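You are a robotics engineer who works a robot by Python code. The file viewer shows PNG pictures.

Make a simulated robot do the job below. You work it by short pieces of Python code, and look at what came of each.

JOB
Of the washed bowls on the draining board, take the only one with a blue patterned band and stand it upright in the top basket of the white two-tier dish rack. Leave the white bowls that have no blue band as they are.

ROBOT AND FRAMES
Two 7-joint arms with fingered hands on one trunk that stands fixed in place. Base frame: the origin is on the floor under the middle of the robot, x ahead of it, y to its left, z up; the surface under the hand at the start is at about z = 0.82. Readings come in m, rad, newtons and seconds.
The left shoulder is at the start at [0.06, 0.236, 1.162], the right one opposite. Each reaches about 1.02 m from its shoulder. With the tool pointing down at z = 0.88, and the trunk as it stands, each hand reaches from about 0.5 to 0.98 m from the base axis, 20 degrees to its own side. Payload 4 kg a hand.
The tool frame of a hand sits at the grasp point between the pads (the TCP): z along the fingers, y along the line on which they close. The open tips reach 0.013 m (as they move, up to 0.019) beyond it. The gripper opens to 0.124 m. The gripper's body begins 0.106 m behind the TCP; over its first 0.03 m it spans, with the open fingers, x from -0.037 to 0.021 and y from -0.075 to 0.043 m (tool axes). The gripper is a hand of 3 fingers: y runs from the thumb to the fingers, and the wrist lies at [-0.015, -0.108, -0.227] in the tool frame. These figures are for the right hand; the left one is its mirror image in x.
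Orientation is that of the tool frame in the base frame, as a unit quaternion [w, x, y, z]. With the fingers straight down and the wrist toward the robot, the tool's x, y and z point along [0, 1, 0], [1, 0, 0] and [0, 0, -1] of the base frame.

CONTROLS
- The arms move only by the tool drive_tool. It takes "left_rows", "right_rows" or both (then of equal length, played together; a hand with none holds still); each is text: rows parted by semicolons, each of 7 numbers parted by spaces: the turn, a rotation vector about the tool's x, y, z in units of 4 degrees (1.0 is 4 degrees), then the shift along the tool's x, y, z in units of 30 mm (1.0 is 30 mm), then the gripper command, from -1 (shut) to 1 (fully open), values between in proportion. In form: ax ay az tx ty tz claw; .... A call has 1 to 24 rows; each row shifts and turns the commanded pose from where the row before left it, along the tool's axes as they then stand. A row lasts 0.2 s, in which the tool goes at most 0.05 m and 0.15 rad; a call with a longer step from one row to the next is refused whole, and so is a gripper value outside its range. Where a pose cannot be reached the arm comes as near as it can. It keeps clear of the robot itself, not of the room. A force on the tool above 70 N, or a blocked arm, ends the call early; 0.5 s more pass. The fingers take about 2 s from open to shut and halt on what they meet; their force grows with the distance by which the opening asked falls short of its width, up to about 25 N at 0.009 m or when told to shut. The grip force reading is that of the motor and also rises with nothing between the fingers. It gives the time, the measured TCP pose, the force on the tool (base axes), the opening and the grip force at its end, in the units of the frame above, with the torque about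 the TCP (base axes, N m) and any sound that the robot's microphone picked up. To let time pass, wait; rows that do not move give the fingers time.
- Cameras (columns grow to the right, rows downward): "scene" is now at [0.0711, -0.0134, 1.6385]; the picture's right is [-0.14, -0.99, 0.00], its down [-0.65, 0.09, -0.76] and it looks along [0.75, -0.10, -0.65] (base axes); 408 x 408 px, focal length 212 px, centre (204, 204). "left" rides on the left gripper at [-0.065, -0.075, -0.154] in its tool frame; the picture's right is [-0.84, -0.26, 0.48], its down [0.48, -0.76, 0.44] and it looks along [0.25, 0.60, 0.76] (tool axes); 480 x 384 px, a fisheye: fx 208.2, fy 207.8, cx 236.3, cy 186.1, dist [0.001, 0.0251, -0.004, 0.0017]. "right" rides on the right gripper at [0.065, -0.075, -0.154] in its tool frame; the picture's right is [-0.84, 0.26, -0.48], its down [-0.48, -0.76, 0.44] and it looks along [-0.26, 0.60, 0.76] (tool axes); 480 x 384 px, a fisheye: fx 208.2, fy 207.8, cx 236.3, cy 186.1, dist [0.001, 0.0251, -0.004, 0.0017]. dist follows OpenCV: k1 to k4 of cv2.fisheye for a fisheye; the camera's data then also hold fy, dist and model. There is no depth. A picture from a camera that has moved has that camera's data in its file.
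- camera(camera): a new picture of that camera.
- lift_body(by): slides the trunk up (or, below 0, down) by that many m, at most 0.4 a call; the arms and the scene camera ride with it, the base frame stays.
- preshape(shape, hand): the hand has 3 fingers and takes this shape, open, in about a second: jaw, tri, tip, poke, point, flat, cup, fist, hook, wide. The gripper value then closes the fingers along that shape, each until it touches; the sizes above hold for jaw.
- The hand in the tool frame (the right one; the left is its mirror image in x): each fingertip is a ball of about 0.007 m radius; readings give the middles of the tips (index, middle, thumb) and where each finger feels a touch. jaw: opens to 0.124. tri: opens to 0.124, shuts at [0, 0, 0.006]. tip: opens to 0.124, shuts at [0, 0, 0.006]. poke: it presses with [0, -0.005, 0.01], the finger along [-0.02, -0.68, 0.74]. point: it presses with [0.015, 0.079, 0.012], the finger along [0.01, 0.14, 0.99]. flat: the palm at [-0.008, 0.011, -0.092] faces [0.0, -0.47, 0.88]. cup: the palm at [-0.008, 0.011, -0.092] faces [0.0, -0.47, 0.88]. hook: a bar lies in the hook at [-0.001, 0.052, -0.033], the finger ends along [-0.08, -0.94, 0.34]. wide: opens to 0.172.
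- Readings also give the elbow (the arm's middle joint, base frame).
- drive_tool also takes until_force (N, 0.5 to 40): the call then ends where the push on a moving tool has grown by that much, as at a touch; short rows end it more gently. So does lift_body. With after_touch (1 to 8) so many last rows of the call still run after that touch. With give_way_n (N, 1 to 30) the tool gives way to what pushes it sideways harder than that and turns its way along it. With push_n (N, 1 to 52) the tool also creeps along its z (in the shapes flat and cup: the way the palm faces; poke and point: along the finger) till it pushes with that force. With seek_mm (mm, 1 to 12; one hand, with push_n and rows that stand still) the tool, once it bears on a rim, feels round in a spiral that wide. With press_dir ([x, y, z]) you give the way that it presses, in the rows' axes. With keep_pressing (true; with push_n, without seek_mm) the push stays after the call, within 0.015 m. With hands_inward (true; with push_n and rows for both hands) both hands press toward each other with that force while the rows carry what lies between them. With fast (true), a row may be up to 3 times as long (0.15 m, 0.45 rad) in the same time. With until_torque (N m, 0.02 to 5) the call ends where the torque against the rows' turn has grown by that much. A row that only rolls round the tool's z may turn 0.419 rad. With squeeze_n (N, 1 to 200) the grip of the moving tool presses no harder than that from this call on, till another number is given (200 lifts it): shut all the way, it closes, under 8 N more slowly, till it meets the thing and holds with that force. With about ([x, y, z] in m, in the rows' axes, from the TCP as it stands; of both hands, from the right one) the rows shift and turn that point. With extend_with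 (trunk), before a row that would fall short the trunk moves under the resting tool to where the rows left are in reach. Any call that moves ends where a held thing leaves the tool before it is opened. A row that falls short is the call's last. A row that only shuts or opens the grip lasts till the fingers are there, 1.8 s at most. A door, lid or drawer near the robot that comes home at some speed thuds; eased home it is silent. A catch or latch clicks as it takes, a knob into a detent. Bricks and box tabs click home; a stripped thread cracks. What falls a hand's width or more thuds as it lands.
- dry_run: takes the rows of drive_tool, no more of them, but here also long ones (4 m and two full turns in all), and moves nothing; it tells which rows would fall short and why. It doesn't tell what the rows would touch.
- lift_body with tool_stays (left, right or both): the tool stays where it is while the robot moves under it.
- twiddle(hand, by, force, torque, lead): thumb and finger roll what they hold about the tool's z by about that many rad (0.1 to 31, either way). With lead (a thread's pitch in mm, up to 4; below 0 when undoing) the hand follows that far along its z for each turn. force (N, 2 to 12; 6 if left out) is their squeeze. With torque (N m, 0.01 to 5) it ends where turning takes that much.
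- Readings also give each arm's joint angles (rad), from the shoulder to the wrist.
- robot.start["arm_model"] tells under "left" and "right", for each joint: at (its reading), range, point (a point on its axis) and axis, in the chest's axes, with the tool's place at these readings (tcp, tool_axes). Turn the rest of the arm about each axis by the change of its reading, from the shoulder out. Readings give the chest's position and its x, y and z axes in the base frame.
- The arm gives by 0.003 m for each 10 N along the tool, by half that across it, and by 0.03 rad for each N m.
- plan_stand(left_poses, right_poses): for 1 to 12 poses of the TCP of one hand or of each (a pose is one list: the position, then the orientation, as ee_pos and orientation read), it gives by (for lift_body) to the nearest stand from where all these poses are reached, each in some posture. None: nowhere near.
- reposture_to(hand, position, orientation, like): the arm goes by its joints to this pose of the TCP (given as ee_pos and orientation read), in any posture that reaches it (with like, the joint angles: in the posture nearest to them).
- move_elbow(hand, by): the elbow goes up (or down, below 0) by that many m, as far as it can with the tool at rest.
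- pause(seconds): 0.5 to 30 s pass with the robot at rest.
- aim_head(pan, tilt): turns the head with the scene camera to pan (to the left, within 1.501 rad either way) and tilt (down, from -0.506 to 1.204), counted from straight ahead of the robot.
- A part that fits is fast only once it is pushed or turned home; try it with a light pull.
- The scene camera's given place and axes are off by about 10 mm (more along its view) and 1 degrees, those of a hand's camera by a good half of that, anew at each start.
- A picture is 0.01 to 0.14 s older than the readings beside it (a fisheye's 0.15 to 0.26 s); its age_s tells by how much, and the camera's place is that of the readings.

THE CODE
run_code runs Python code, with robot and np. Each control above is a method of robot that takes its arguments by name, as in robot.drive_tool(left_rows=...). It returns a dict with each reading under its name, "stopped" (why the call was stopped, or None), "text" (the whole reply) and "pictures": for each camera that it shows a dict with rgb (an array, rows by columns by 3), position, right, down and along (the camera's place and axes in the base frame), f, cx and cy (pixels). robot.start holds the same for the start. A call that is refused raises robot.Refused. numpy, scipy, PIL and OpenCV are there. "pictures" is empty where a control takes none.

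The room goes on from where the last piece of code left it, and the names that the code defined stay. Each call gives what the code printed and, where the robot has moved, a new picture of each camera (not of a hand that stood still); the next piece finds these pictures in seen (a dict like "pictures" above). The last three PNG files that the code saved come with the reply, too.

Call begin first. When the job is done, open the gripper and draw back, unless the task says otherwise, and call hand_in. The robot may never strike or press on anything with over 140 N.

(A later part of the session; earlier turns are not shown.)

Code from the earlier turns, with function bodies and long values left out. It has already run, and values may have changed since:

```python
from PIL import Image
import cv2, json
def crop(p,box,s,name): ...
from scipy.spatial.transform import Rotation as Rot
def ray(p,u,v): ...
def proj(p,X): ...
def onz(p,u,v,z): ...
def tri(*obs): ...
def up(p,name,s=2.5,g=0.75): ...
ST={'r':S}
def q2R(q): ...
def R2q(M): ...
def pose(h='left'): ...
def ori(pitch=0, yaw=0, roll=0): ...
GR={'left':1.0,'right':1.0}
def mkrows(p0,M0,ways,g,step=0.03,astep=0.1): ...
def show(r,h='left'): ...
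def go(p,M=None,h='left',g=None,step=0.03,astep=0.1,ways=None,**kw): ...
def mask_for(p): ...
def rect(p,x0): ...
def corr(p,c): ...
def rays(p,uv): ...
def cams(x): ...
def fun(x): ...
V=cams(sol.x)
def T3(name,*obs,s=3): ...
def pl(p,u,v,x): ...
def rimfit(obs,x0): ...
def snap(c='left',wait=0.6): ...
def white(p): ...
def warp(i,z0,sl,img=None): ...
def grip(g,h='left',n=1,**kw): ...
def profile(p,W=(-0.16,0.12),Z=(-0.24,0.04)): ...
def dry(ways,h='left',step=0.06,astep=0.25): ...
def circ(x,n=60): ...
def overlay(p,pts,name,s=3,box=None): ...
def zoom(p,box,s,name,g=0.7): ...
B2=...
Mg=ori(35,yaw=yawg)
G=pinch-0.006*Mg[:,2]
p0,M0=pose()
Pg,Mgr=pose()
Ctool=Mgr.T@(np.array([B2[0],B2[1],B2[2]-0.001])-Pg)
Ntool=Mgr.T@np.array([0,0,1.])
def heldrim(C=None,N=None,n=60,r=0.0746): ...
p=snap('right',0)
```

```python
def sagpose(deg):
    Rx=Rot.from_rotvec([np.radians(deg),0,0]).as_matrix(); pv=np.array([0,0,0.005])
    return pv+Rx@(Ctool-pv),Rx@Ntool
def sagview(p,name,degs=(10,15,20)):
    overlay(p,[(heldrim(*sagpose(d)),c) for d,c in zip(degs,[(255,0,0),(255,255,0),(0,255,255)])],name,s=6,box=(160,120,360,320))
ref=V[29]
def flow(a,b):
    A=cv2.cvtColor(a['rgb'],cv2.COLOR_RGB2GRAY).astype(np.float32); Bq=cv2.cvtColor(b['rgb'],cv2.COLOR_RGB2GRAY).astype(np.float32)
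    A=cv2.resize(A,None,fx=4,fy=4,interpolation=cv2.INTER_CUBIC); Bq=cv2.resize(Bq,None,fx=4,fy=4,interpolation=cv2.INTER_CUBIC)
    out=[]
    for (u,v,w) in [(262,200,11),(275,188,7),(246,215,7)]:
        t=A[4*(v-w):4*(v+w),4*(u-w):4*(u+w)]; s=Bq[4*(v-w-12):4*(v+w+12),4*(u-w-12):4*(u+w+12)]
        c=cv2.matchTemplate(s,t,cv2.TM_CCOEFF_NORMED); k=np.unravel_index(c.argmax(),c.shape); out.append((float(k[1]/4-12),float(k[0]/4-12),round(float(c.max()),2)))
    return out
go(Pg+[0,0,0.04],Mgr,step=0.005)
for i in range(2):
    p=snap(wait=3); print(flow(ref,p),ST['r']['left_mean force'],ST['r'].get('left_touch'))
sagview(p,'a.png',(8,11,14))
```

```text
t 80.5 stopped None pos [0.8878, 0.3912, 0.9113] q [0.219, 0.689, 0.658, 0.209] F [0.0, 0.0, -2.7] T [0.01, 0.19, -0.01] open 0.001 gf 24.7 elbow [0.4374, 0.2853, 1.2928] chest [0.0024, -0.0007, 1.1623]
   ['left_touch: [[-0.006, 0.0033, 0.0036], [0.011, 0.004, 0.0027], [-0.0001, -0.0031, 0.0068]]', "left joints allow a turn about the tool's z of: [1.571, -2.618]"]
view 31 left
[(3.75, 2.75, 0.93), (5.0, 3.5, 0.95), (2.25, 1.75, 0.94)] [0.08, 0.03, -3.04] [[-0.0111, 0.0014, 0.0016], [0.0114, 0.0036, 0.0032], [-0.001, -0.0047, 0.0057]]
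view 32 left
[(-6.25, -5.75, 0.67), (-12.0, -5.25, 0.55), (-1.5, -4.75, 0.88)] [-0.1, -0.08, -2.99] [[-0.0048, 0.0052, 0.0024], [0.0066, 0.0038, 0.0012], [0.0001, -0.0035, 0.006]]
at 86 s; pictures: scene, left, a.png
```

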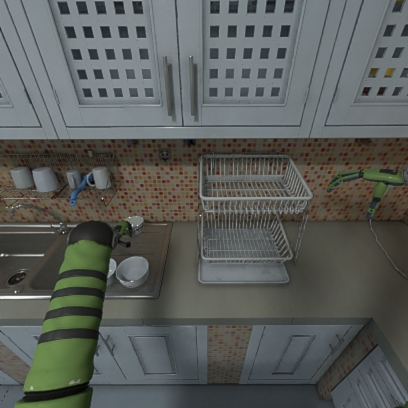

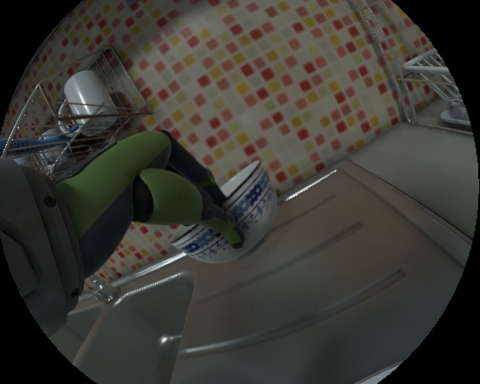

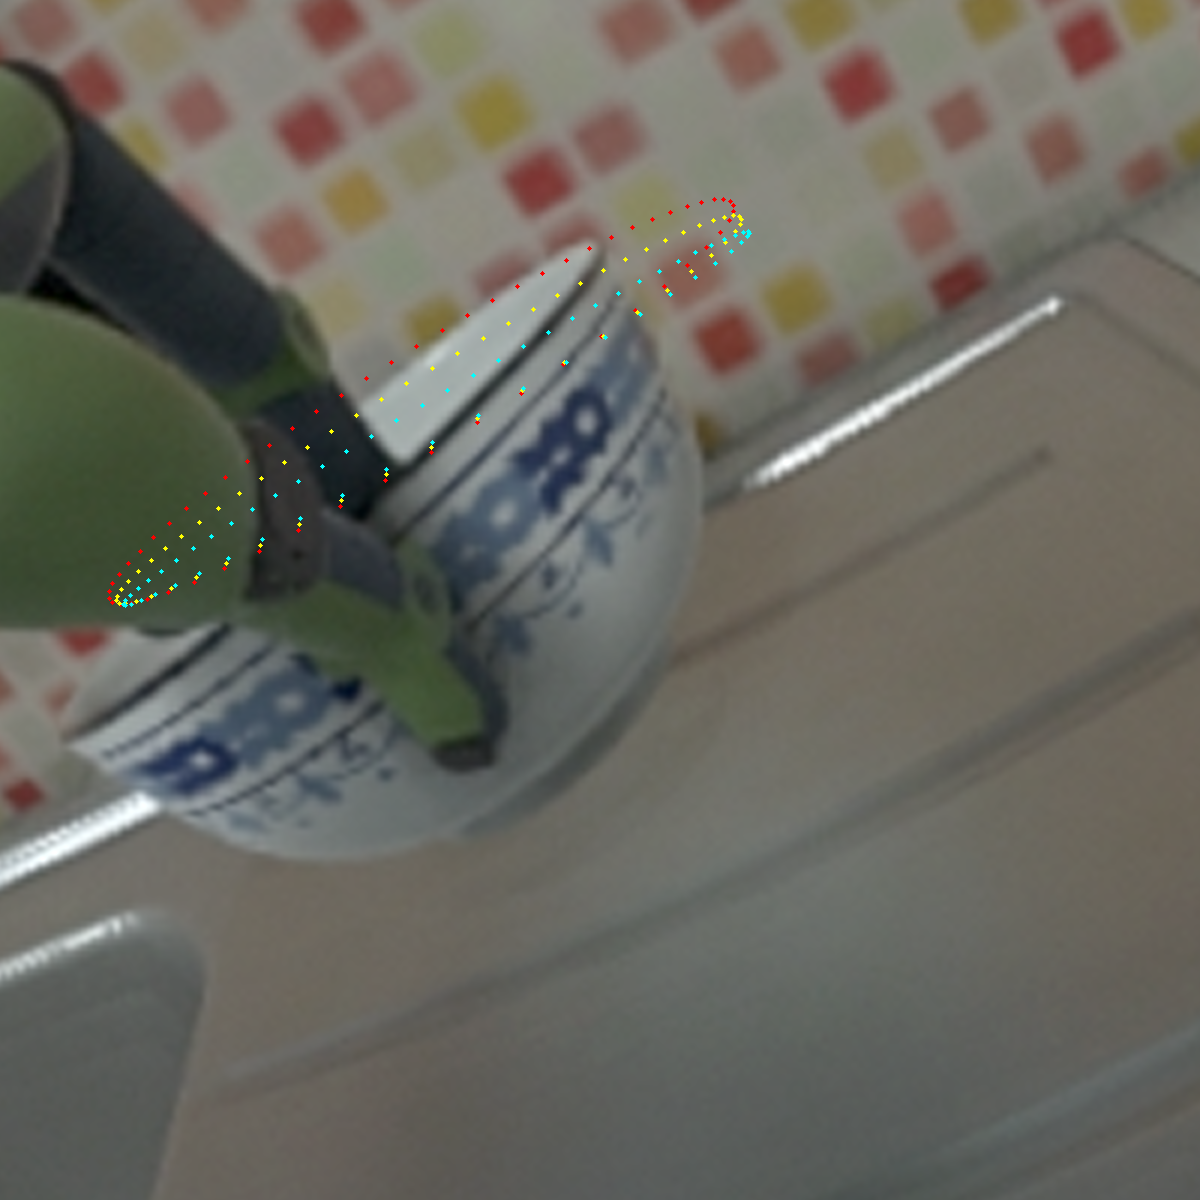

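```python
ims=[np.array(zoom(V[i],(160,140,310,280),3,'a.png')) for i in (29,31,32)]
for i in range(6):
    p=snap(wait=0.5); r=ST['r']; print(r['time'],r['left_opening'],r['left_gripper_force'],r['left_ft_torque'],r['left_fingertips'],r.get('left_touch'))
    ims.append(np.array(zoom(p,(160,140,310,280),3,'a.png')))
Image.fromarray(np.vstack([np.hstack(ims[i:i+3]) for i in (0,3,6)])).save('a.png')
```

```text
view 33 left
87.0 0.0016 24.6 [-0.05, 0.18, 0.01] [[-0.0018, 0.0059, 0.0055], [0.0094, 0.0053, 0.0039], [0.0, -0.007, 0.0071]] [[-0.0027, 0.0037, 0.0021], [0.0061, 0.0023, 0.0006], [0.0001, -0.0034, 0.0059]]
view 34 left
87.5 0.0007 25.1 [-0.03, 0.18, 0.01] [[-0.0018, 0.0059, 0.0055], [0.0089, 0.0071, 0.0038], [0.0005, -0.007, 0.0069]] [[-0.0028, 0.0039, 0.0034], [0.0073, 0.0023, 0.0021], [0.0011, -0.0027, 0.0061]]
view 35 left
88.0 0.0007 25.2 [-0.02, 0.21, 0.03] [[-0.0018, 0.0059, 0.0055], [0.0089, 0.0071, 0.0038], [0.0014, -0.0075, 0.0074]] [[-0.0016, 0.003, 0.0032], [0.0084, 0.0024, 0.0024], [0.0025, -0.0033, 0.0063]]
view 36 left
88.5 0.0008 25.1 [0.01, 0.22, -0.03] [[-0.0018, 0.0059, 0.0055], [0.0077, 0.0068, 0.0048], [0.0036, -0.0075, 0.0067]] [[-0.002, 0.0026, 0.003], [0.0074, 0.0038, 0.0029], [0.0021, -0.0028, 0.0061]]
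view 37 left
89.0 0.0001 24.9 [0.01, 0.15, 0.0] [[-0.0034, 0.0054, 0.0047], [0.0077, 0.0083, 0.0061], [0.0049, -0.0067, 0.0071]] [[-0.0024, 0.0026, 0.003], [0.0078, 0.0051, 0.0035], [0.0031, -0.0038, 0.0064]]
view 38 left
89.5 0.0002 24.4 [0.03, 0.22, -0.01] [[-0.0024, 0.0051, 0.0035], [0.0091, 0.0076, 0.0047], [0.0045, -0.0065, 0.0059]] [[-0.0027, 0.0021, 0.0018], [0.0098, 0.0044, 0.0026], [0.0031, -0.0032, 0.0059]]
at 90 s; pictures: scene, a.png
```

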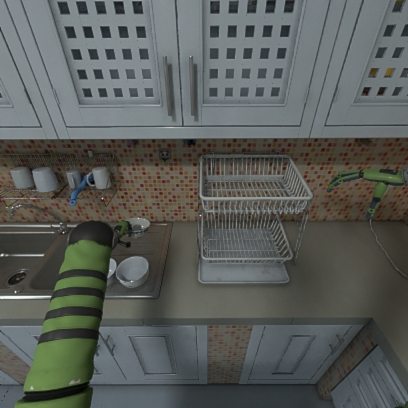

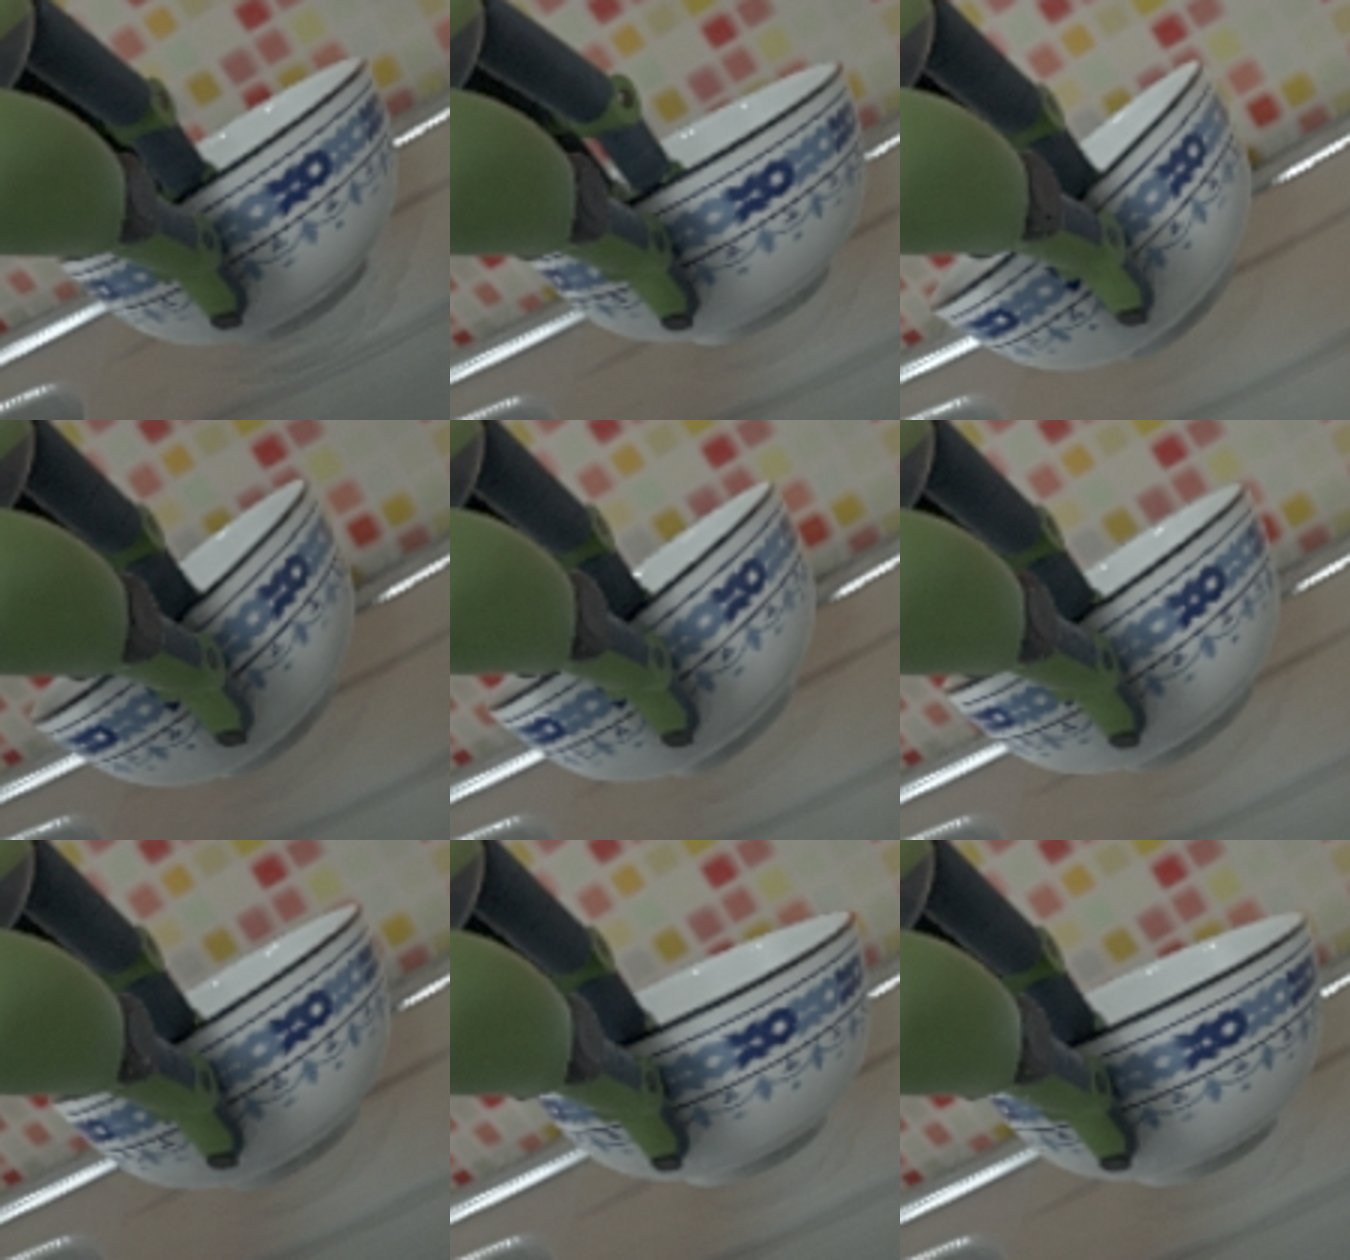

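```python
go(Pg+[0,0,0.03],Mgr,step=0.005)
def watch(n,dt,name,cols=5):
    ims=[]
    for i in range(n):
        ST['r']=r=robot.pause(seconds=dt); p=robot.camera(camera='left')['pictures']['left']
        print(r['time'],r['stopped'],r['left_opening'],r['left_gripper_force'],r['left_mean force'][2],np.round(np.array(r['left_fingertips'])*1000,1).tolist(),len(r.get('left_touch',[])))
        ims.append(np.array(zoom(p,(160,140,310,280),2,name)))
    while len(ims)%cols: ims.append(ims[0]*0)
    Image.fromarray(np.vstack([np.hstack(ims[i:i+cols]) for i in range(0,len(ims),cols)])).save(name)
watch(15,0.8,'a.png')
```

```text
t 91.2 stopped None pos [0.8855, 0.393, 0.8967] q [0.217, 0.692, 0.656, 0.207] F [0.0, -0.1, -3.0] T [0.03, 0.2, 0.0] open 0.0001 gf 25.4 elbow [0.4346, 0.2819, 1.2877] chest [0.0024, -0.0007, 1.1623]
   ['left_touch: [[-0.0086, 0.0012, 0.0025], [0.0101, 0.0062, 0.003], [0.0023, -0.004, 0.0071]]', "left joints allow a turn about the tool's z of: [1.571, -2.618]"]
92.0 None 0.0001 25.0 -3.01 [[-8.5, 4.9, 4.8], [7.7, 7.6, 5.5], [1.3, -7.3, 7.7]] 3
92.8 None 0.0013 25.0 -3.22 [[-7.6, 6.3, 5.0], [7.7, 7.6, 5.5], [0.3, -7.6, 8.0]] 3
93.6 None 0.0 24.8 -3.13 [[-7.6, 6.3, 5.0], [10.6, 7.3, 4.9], [-0.1, -8.1, 7.1]] 3
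94.4 None 0.0 25.7 -2.88 [[-7.6, 6.3, 5.0], [10.6, 7.3, 4.9], [-0.1, -8.1, 7.1]] 3
95.2 None 0.0 24.8 -3.11 [[-7.6, 6.3, 5.0], [10.6, 7.3, 4.9], [-0.1, -8.1, 7.1]] 3
96.0 None 0.0 25.4 -3.26 [[-7.6, 6.3, 5.0], [10.6, 7.3, 4.9], [-0.1, -8.1, 7.1]] 3
96.8 None 0.0 24.7 -2.83 [[-7.6, 6.3, 5.0], [9.3, 7.2, 4.9], [-0.1, -7.7, 6.3]] 3
97.6 None 0.0 24.7 -3.1 [[-7.6, 6.3, 5.0], [9.3, 7.2, 4.9], [-0.1, -7.7, 6.3]] 3
98.4 None 0.0001 25.2 -3.34 [[-6.9, 6.2, 5.7], [8.8, 5.8, 4.6], [-0.1, -7.7, 6.3]] 3
99.2 None 0.0003 24.9 -2.98 [[-6.9, 6.2, 5.7], [9.3, 6.9, 4.7], [-0.1, -7.7, 6.3]] 3
100.0 None 0.0003 24.9 -2.81 [[-6.9, 6.2, 5.7], [9.3, 6.9, 4.7], [-0.1, -7.7, 6.3]] 3
100.8 None 0.0 24.9 -3.18 [[-6.9, 6.2, 5.7], [9.4, 6.6, 4.6], [-0.1, -7.7, 6.3]] 3
101.6 None 0.0002 25.1 -3.1 [[-6.9, 6.2, 5.7], [9.4, 6.6, 4.6], [-0.1, -7.7, 6.3]] 3
102.4 None 0.0002 25.0 -3.3 [[-6.9, 6.2, 5.7], [9.4, 6.6, 4.6], [-0.1, -7.7, 6.3]] 3
103.2 None 0.0 25.2 -2.81 [[-6.9, 6.2, 5.7], [9.4, 6.6, 4.6], [-0.1, -7.7, 6.3]] 3
at 103 s; pictures: scene, left, a.png
```

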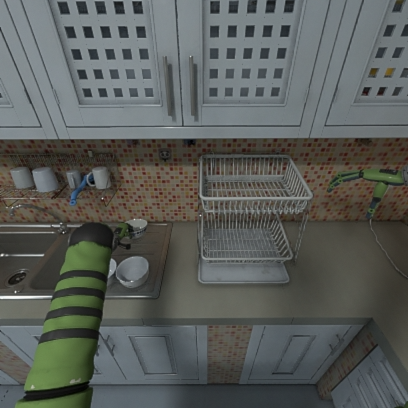

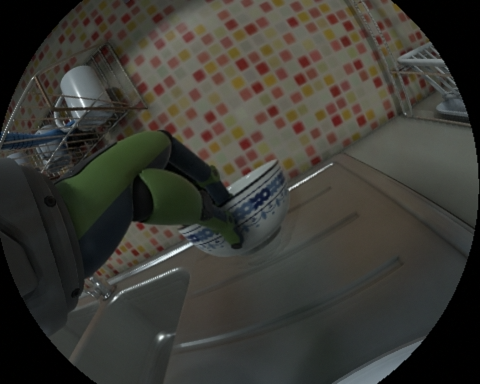

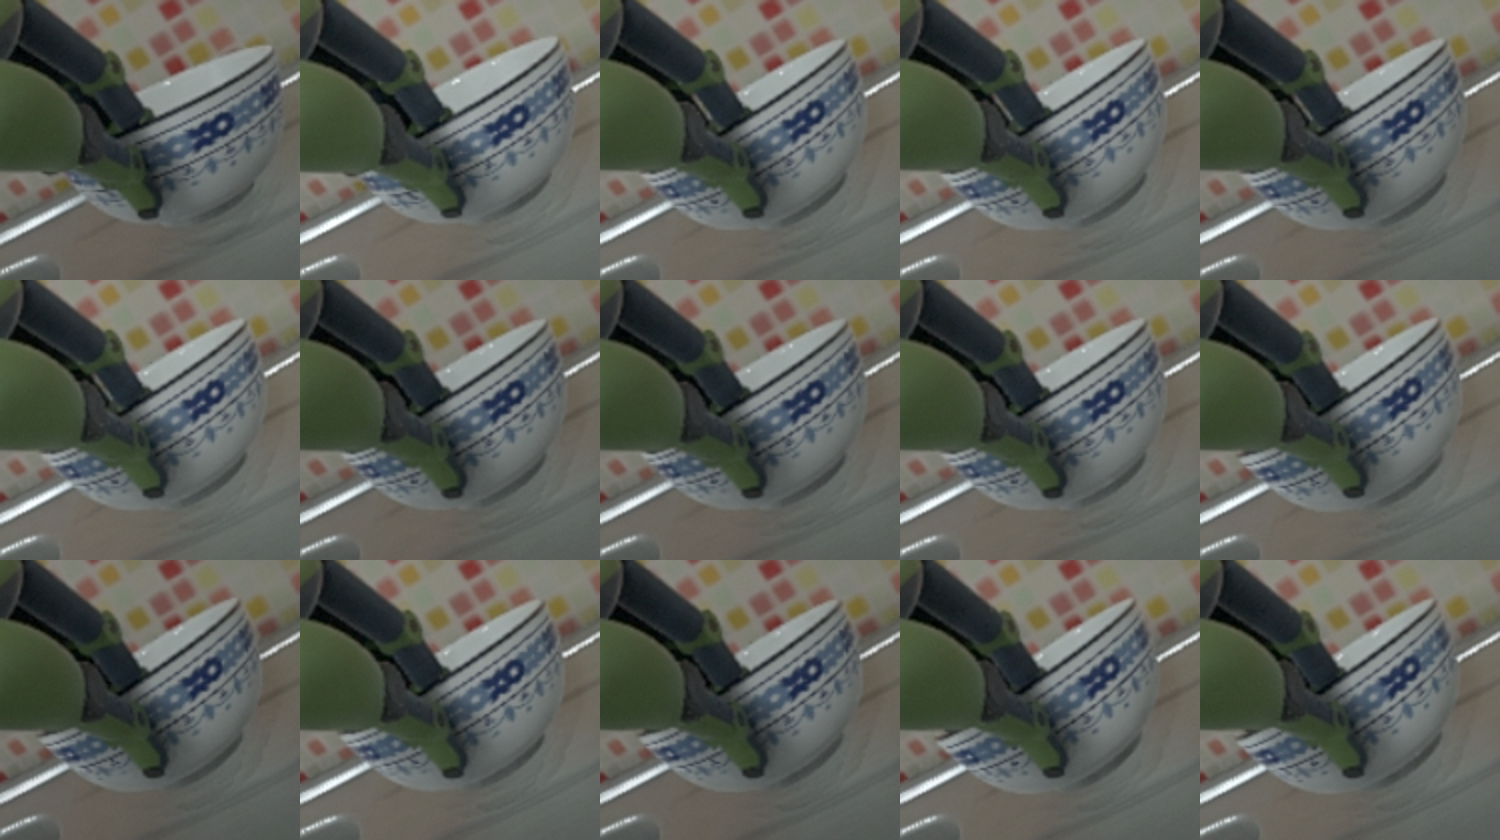

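```python
from scipy.spatial.transform import Slerp
from scipy.interpolate import PchipInterpolator
def smooth_rows(ways,n,h='left'):
    p0,M0=pose(h); P=np.array([p0]+[w[0] for w in ways],float); Ms=Rot.from_matrix([M0]+[w[1] for w in ways])
    s=np.r_[0,np.cumsum(np.linalg.norm(np.diff(P,axis=0),axis=1)+1e-6)]; s/=s[-1]
    v=np.minimum(1,np.minimum(np.arange(1,n+1),np.arange(n,0,-1))/5.); t=np.r_[0,np.cumsum(v)/v.sum()].clip(0,1)
    Pp=PchipInterpolator(s,P)(t); Mm=Slerp(s,Ms)(t).as_matrix(); rows=[]
    for i in range(n):
        a=np.degrees(Rot.from_matrix(Mm[i].T@Mm[i+1]).as_rotvec())/4; d=Mm[i].T@(Pp[i+1]-Pp[i])/0.03
        rows.append(' '.join('%.4f'%x for x in [*a,*d,GR[h]]))
    return '; '.join(rows)
def glide(ways,n=24,h='left',**kw):
    rows=smooth_rows(ways,n,h); d=robot.dry_run(**{h+'_rows':rows})
    if 'every row is in reach' not in d['text']: print('NOT MOVED',d['text']); return None
    r=robot.drive_tool(**{h+'_rows':rows},**kw); ST['r']=r; show(r,h); print(r[h+'_fingertips']); return r
A1=[((0.875,0.38,0.95),ori(36,-4)),((0.81,0.33,1.02),ori(38,-10)),((0.74,0.28,1.10),ori(38,-15))]
A2=[((0.66,0.22,1.22),ori(38,-20)),((0.63,0.14,1.31),ori(38,-27))]
A3=[((0.64,0.0,1.315),ori(38,-32)),((0.67,-0.07,1.315),ori(38,-32))]
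A4=[((0.765,-0.11,1.315),ori(38,-28)),((0.81,-0.125,1.27),ori(38,-26)),((0.86,-0.14,1.24),ori(36,-25)),((0.86,-0.14,1.2),ori(35,-25))]
if dry(A1+A2+A3+A4,step=0.08): glide(A1)
p=snap(); sagview(p,'a.png',(8,11,14))
```

```text
17 every row is in reach
t 108.8 stopped None pos [0.7401, 0.2789, 1.1021] q [0.26, 0.747, 0.579, 0.198] F [-0.5, -0.5, -2.3] T [0.05, 0.24, 0.01] open 0.0028 gf 25.2 elbow [0.2824, 0.2723, 1.4899] chest [0.0029, -0.0003, 1.1627]
   ['left_touch: [[-0.007, 0.0033, 0.004], [0.0091, 0.0039, 0.0014], [0.0014, -0.004, 0.0085]]', "left joints allow a turn about the tool's z of: [5.411, -4.189]"]
[[-0.006, 0.0059, 0.0052], [0.01, 0.0055, 0.0053], [0.0017, -0.0069, 0.0084]]
view 39 left
at 109 s; pictures: scene, left, a.png
```

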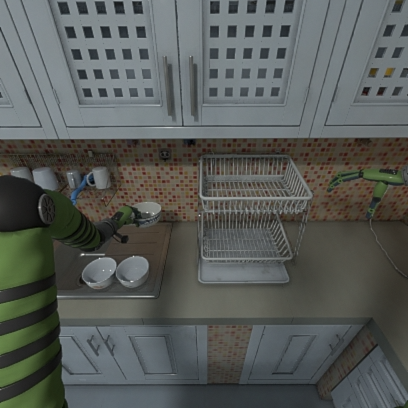

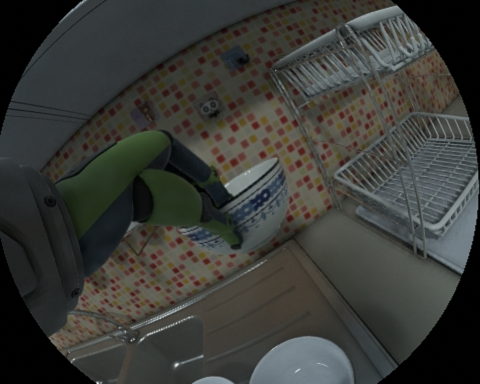

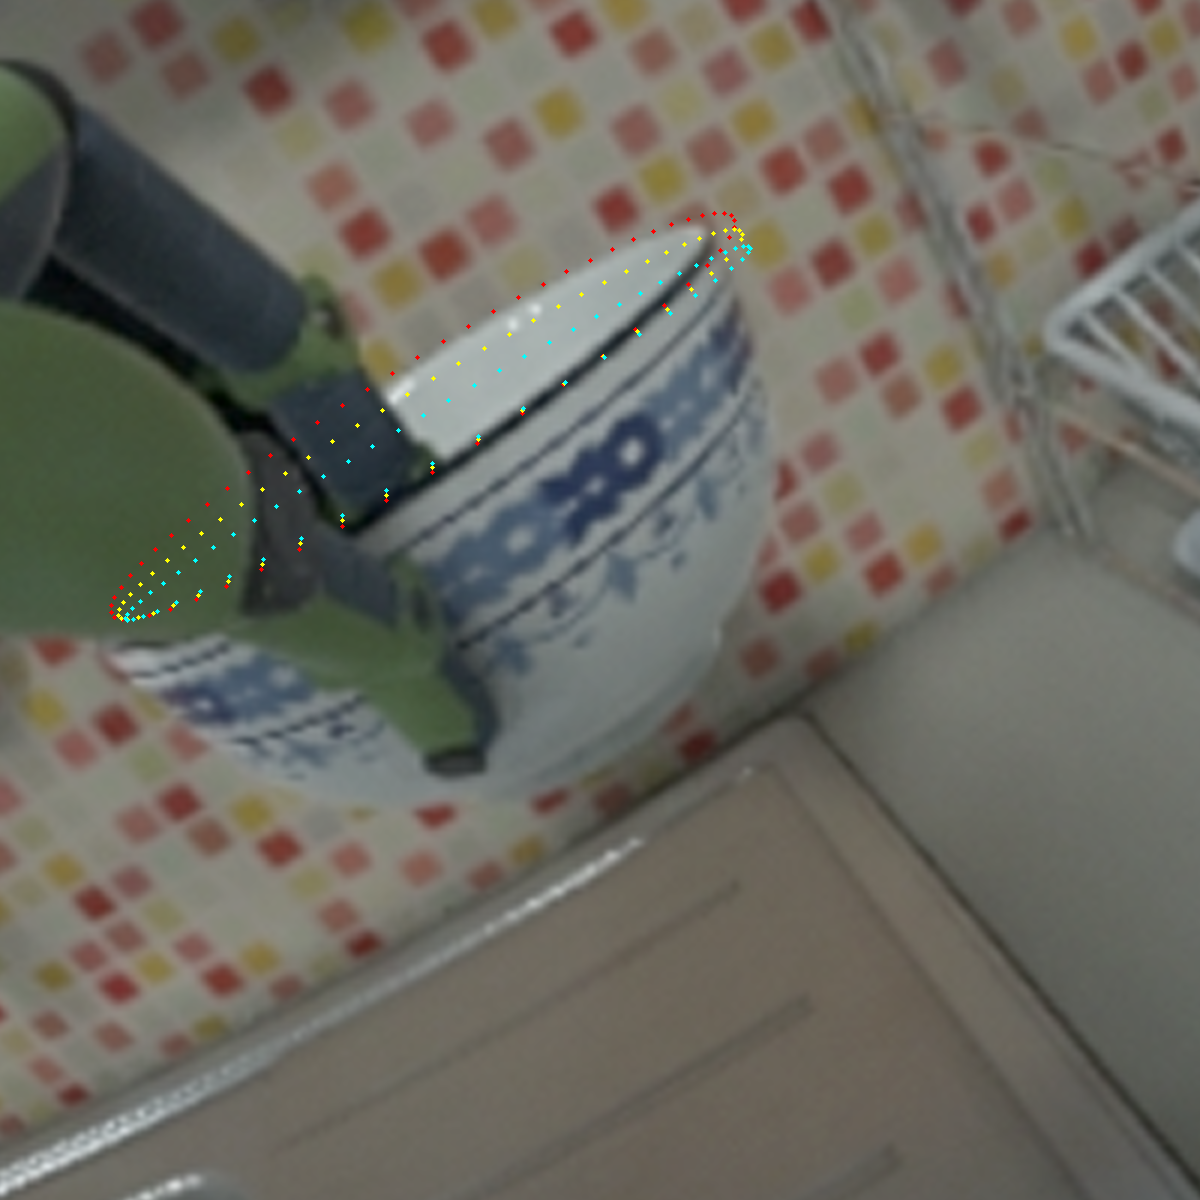

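```python
r=glide(A2,n=20)
if r and not r['stopped']: r=glide(A3,n=20)
p=snap(); sagview(p,'a.png',(8,11,14))
rimF=np.c_[np.full(40,0.745),np.linspace(0.01,-0.42,40),np.full(40,1.22)]
cab=np.c_[np.full(40,0.778),np.linspace(0.2,-0.42,40),np.full(40,1.44)]
p=snap('right',0); overlay(p,[(heldrim(*sagpose(9)),(255,0,0)),(rimF,(255,255,0)),(cab,(255,255,0))],'b.png')
```

```text
t 114.7 stopped None pos [0.6287, 0.1399, 1.3078] q [0.276, 0.806, 0.494, 0.173] F [-0.4, 0.4, -3.2] T [0.12, 0.18, -0.04] open 0.0 gf 24.8 elbow [0.096, 0.3683, 1.5363] chest [0.0012, -0.0, 1.1625]
   ['left_touch: [[-0.0092, 0.0027, 0.0025], [0.0117, 0.004, 0.0028], [0.0004, -0.0036, 0.0069]]', "left joints allow a turn about the tool's z of: [0.0, 0.0]"]
[[-0.0086, 0.0051, 0.0048], [0.011, 0.0071, 0.0045], [0.001, -0.0079, 0.0074]]
t 119.1 stopped None pos [0.6703, -0.0692, 1.3152] q [0.283, 0.828, 0.458, 0.159] F [0.5, 0.3, -2.4] T [0.11, 0.19, 0.02] open 0.0015 gf 24.7 elbow [0.1705, 0.2235, 1.548] chest [0.0033, -0.002, 1.1633]
   ['left_touch: [[-0.0081, 0.0028, 0.0026], [0.0095, 0.0032, 0.0028], [0.0001, -0.0029, 0.007]]', "left joints allow a turn about the tool's z of: [0.175, -3.491]"]
[[-0.0067, 0.0067, 0.0047], [0.0095, 0.0067, 0.0051], [-0.0002, -0.0065, 0.0076]]
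view 40 left
view 41 right
at 120 s; pictures: scene, left, a.png, b.png
```

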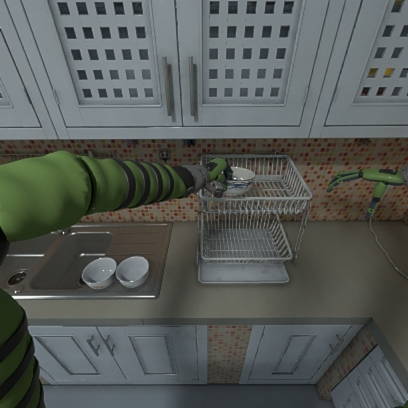

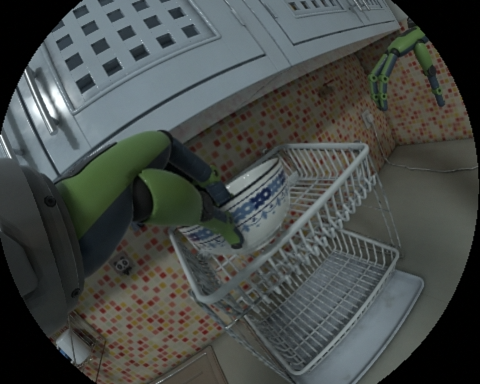

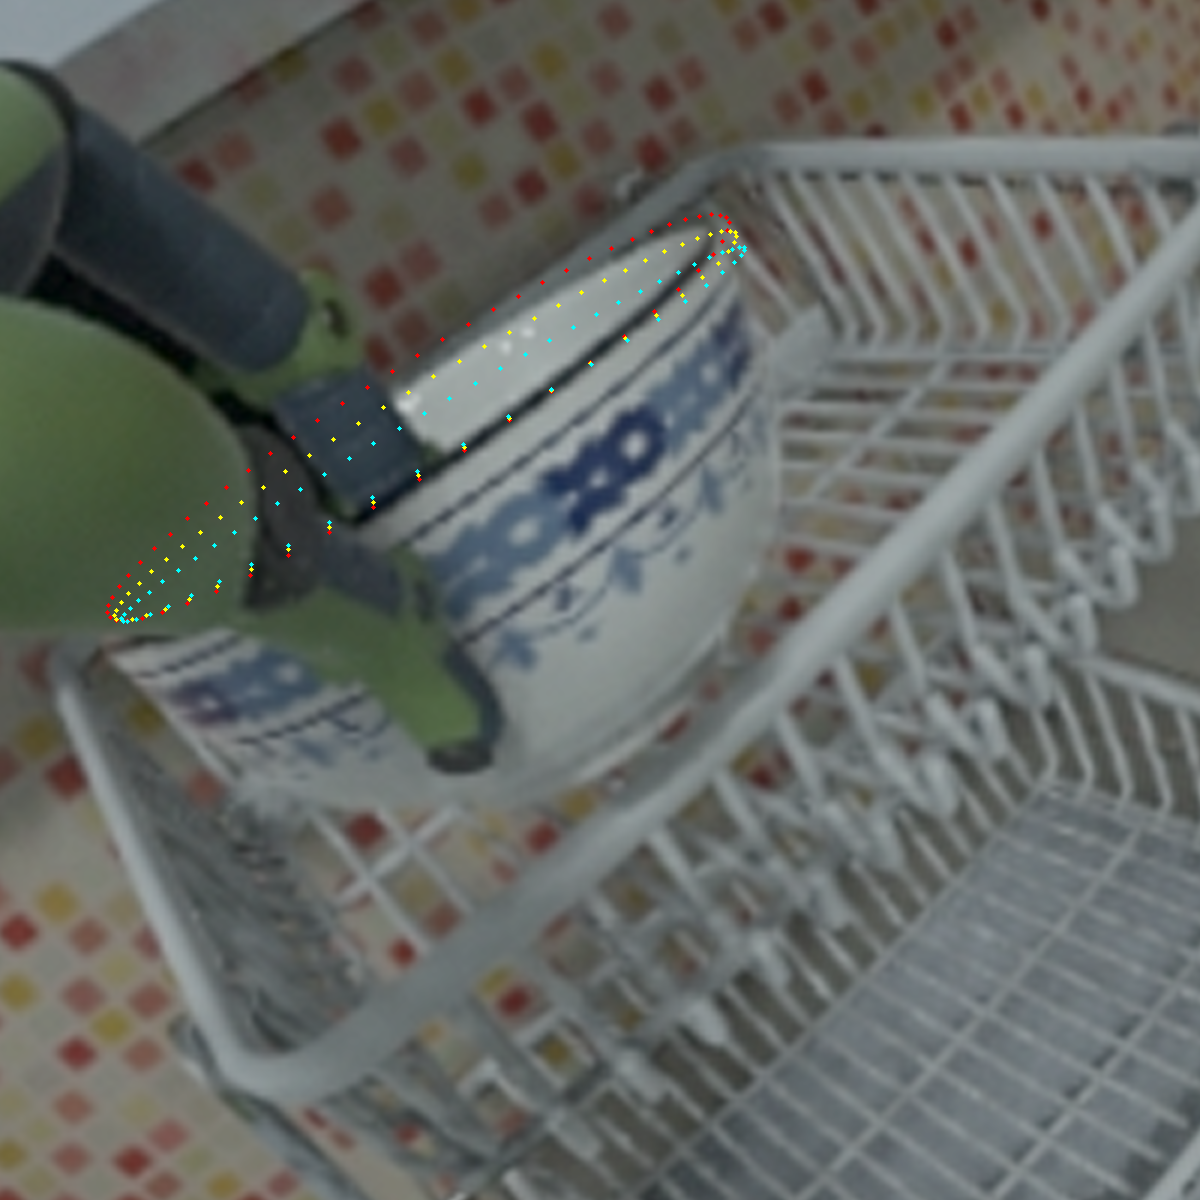

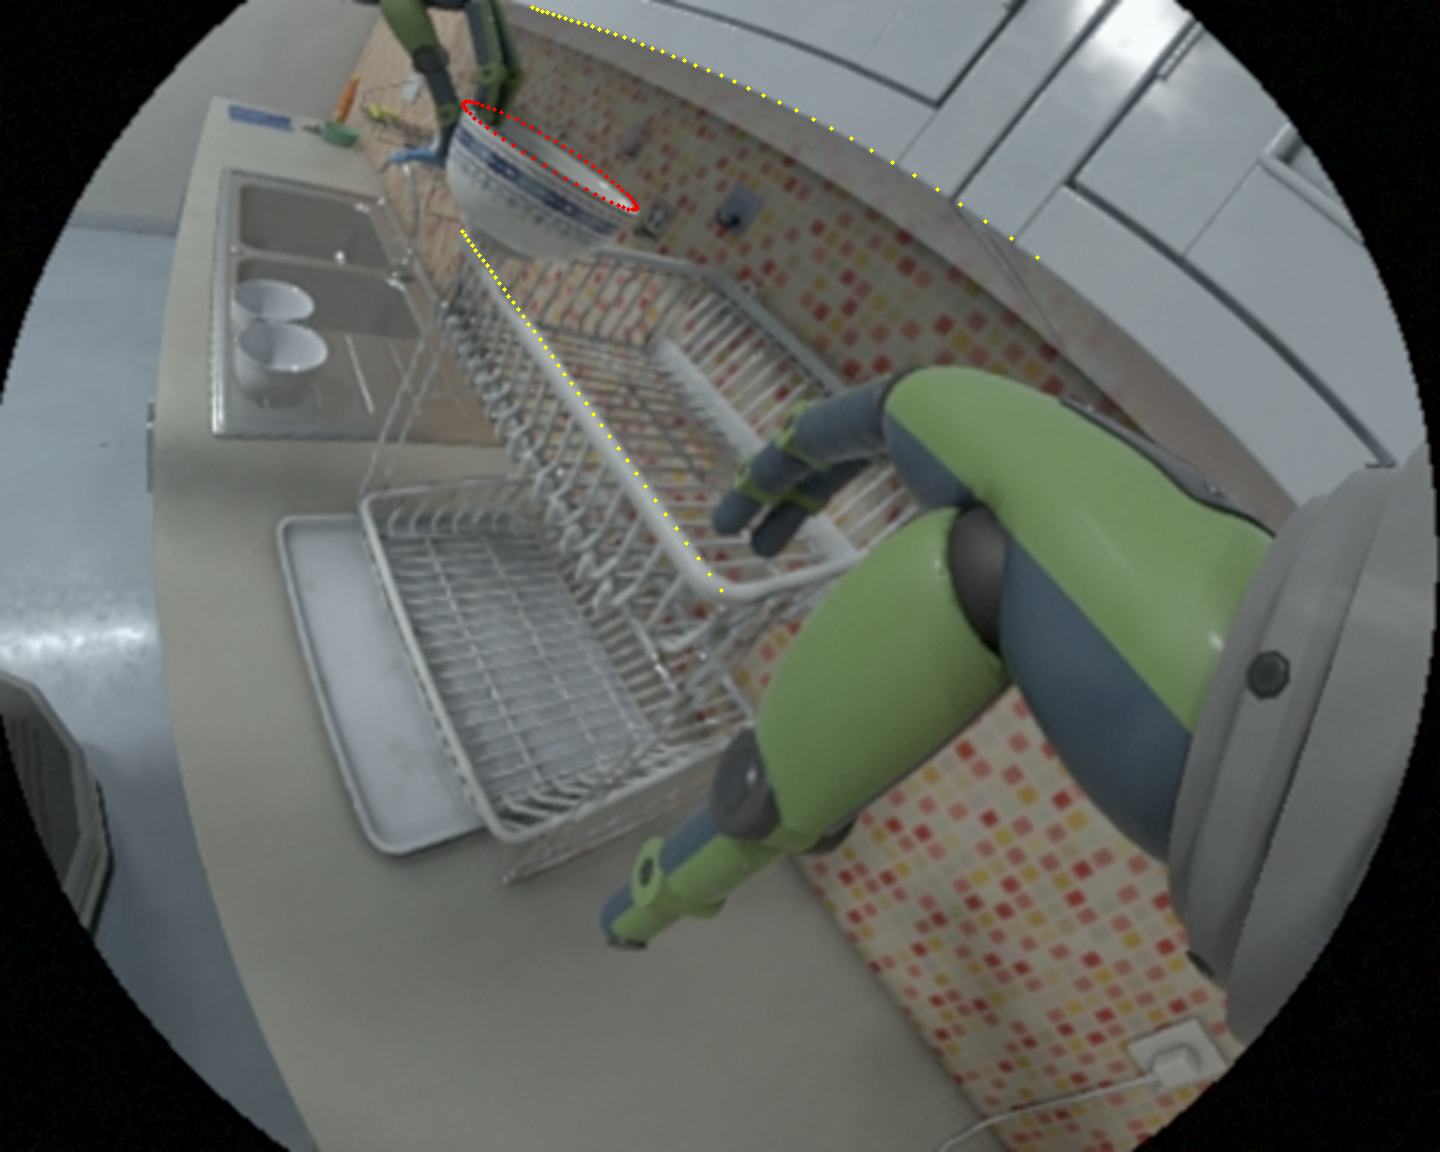

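```python
w=[((0.62,-0.50,1.30),ori(40,yaw=35))]
if dry(w,h='right'): go(None,ways=w,h='right',step=0.02,astep=0.08)
glide([((0.72,-0.09,1.313),ori(38,-30)),((0.765,-0.11,1.305),ori(38,-28))],n=14,until_force=5)
p=snap('right'); overlay(p,[(heldrim(*sagpose(10)),(255,0,0)),(rimF,(255,255,0)),(cab,(255,255,0))],'b.png')
```

```text
2 every row is in reach
t 122.0 stopped None pos [0.6184, -0.4978, 1.3017] q [0.158, 0.434, 0.833, 0.303] F [-0.6, 0.0, 0.5] T [0.02, 0.01, -0.04] open 0.1239 gf 0.1 elbow [0.1444, -0.4341, 1.5017] chest [0.0031, -0.002, 1.1633]
   ['left_touch: [[-0.0082, 0.0027, 0.0031], [0.0109, 0.0029, 0.0036], [0.001, -0.0027, 0.0073]]', "right joints allow a turn about the tool's z of: [1.047, -1.92]"]
t 127.0 stopped None pos [0.7645, -0.1112, 1.3042] q [0.276, 0.812, 0.486, 0.167] F [-0.7, 0.3, -3.0] T [0.16, 0.14, -0.02] open 0.0006 gf 25.1 elbow [0.244, 0.1608, 1.5111] chest [0.0034, -0.0023, 1.1633]
   ['left_touch: [[-0.0073, 0.0006, 0.0022], [0.0085, 0.0042, 0.0032], [0.0013, -0.0043, 0.0067]]', "left joints allow a turn about the tool's z of: [0.175, -2.094]"]
[[-0.0082, 0.005, 0.0048], [0.0068, 0.0079, 0.0062], [0.002, -0.0076, 0.0067]]
view 42 right
at 128 s; pictures: scene, right, left, b.png
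```

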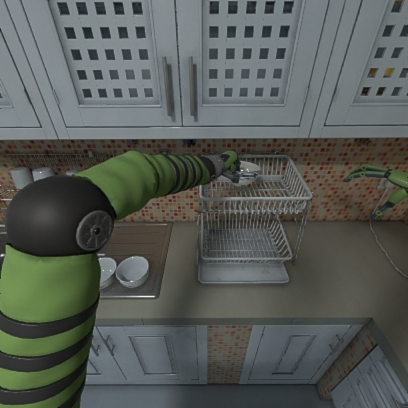

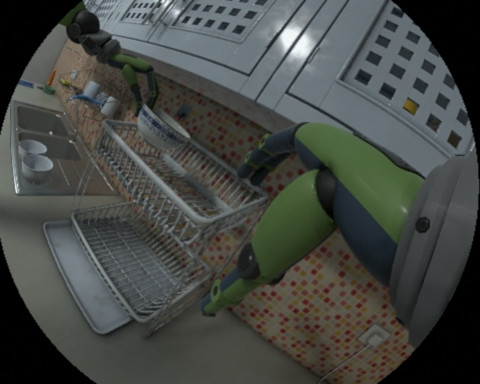

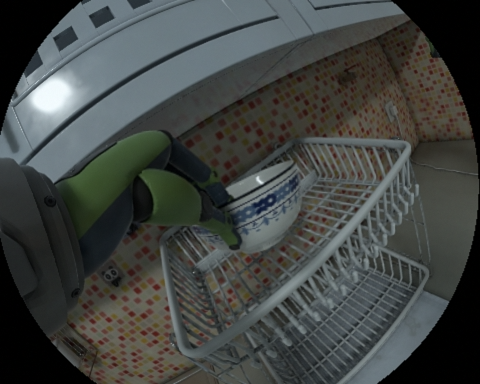

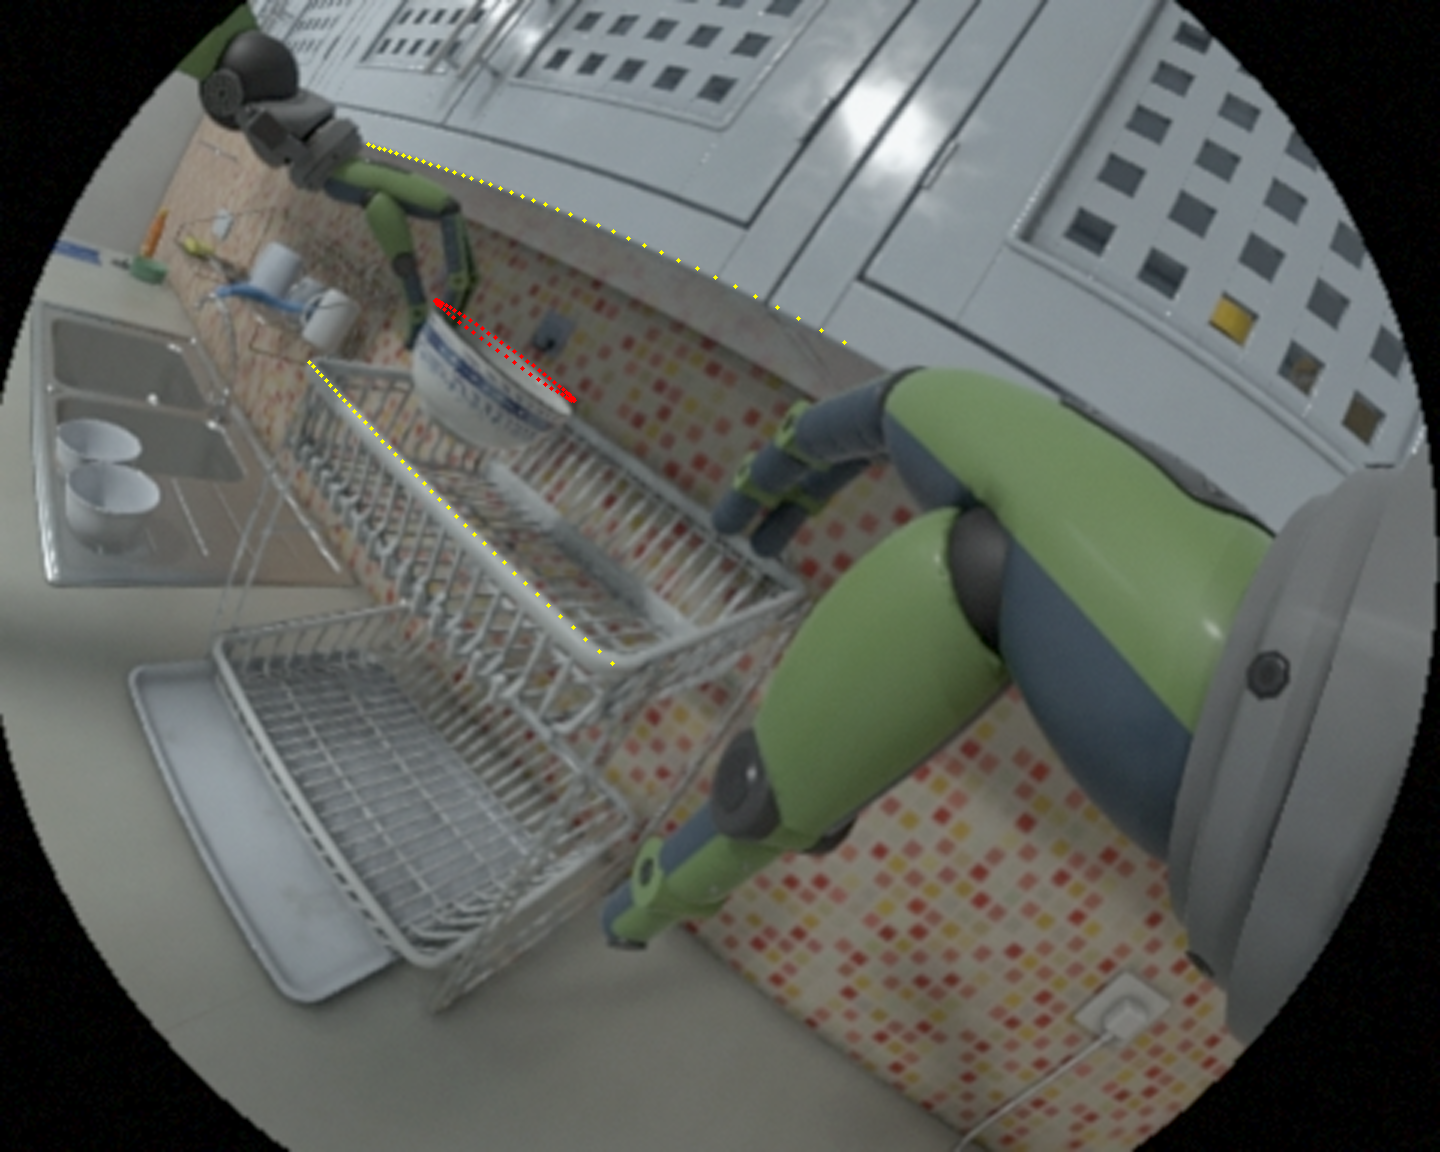

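```python
glide([((0.81,-0.125,1.268),ori(38,-26)),((0.853,-0.14,1.238),ori(36,-25))],n=14,until_force=4)
p=snap('right',1.5); print(ST['r']['left_mean force'],ST['r']['left_fingertips']); overlay(p,[(heldrim(*sagpose(10)),(255,0,0)),(rimF,(255,255,0)),(cab,(255,255,0))],'b.png',s=6,box=(60,30,260,210))
p=snap('left',0); overlay(p,[(heldrim(*sagpose(10)),(255,0,0)),(rimF,(255,255,0))],'a.png')
```

```text
t 133.1 stopped None pos [0.8529, -0.14, 1.2391] q [0.262, 0.802, 0.511, 0.164] F [0.2, -0.1, -2.6] T [0.08, 0.19, 0.04] open 0.0015 gf 25.1 elbow [0.325, 0.1206, 1.4387] chest [0.0038, -0.0024, 1.1633]
   ['left_touch: [[-0.0074, 0.003, 0.0013], [0.0108, 0.0031, 0.0022], [0.0002, -0.0041, 0.007]]', "left joints allow a turn about the tool's z of: [0.175, -1.396]"]
[[-0.0057, 0.0064, 0.0055], [0.0106, 0.0068, 0.0032], [0.0004, -0.0078, 0.0076]]
view 43 right
[0.13, -0.05, -2.88] [[-0.0043, 0.0049, 0.003], [0.0089, 0.0075, 0.0049], [0.0004, -0.0078, 0.0076]]
view 44 left
at 135 s; pictures: scene, left, b.png, a.png
```

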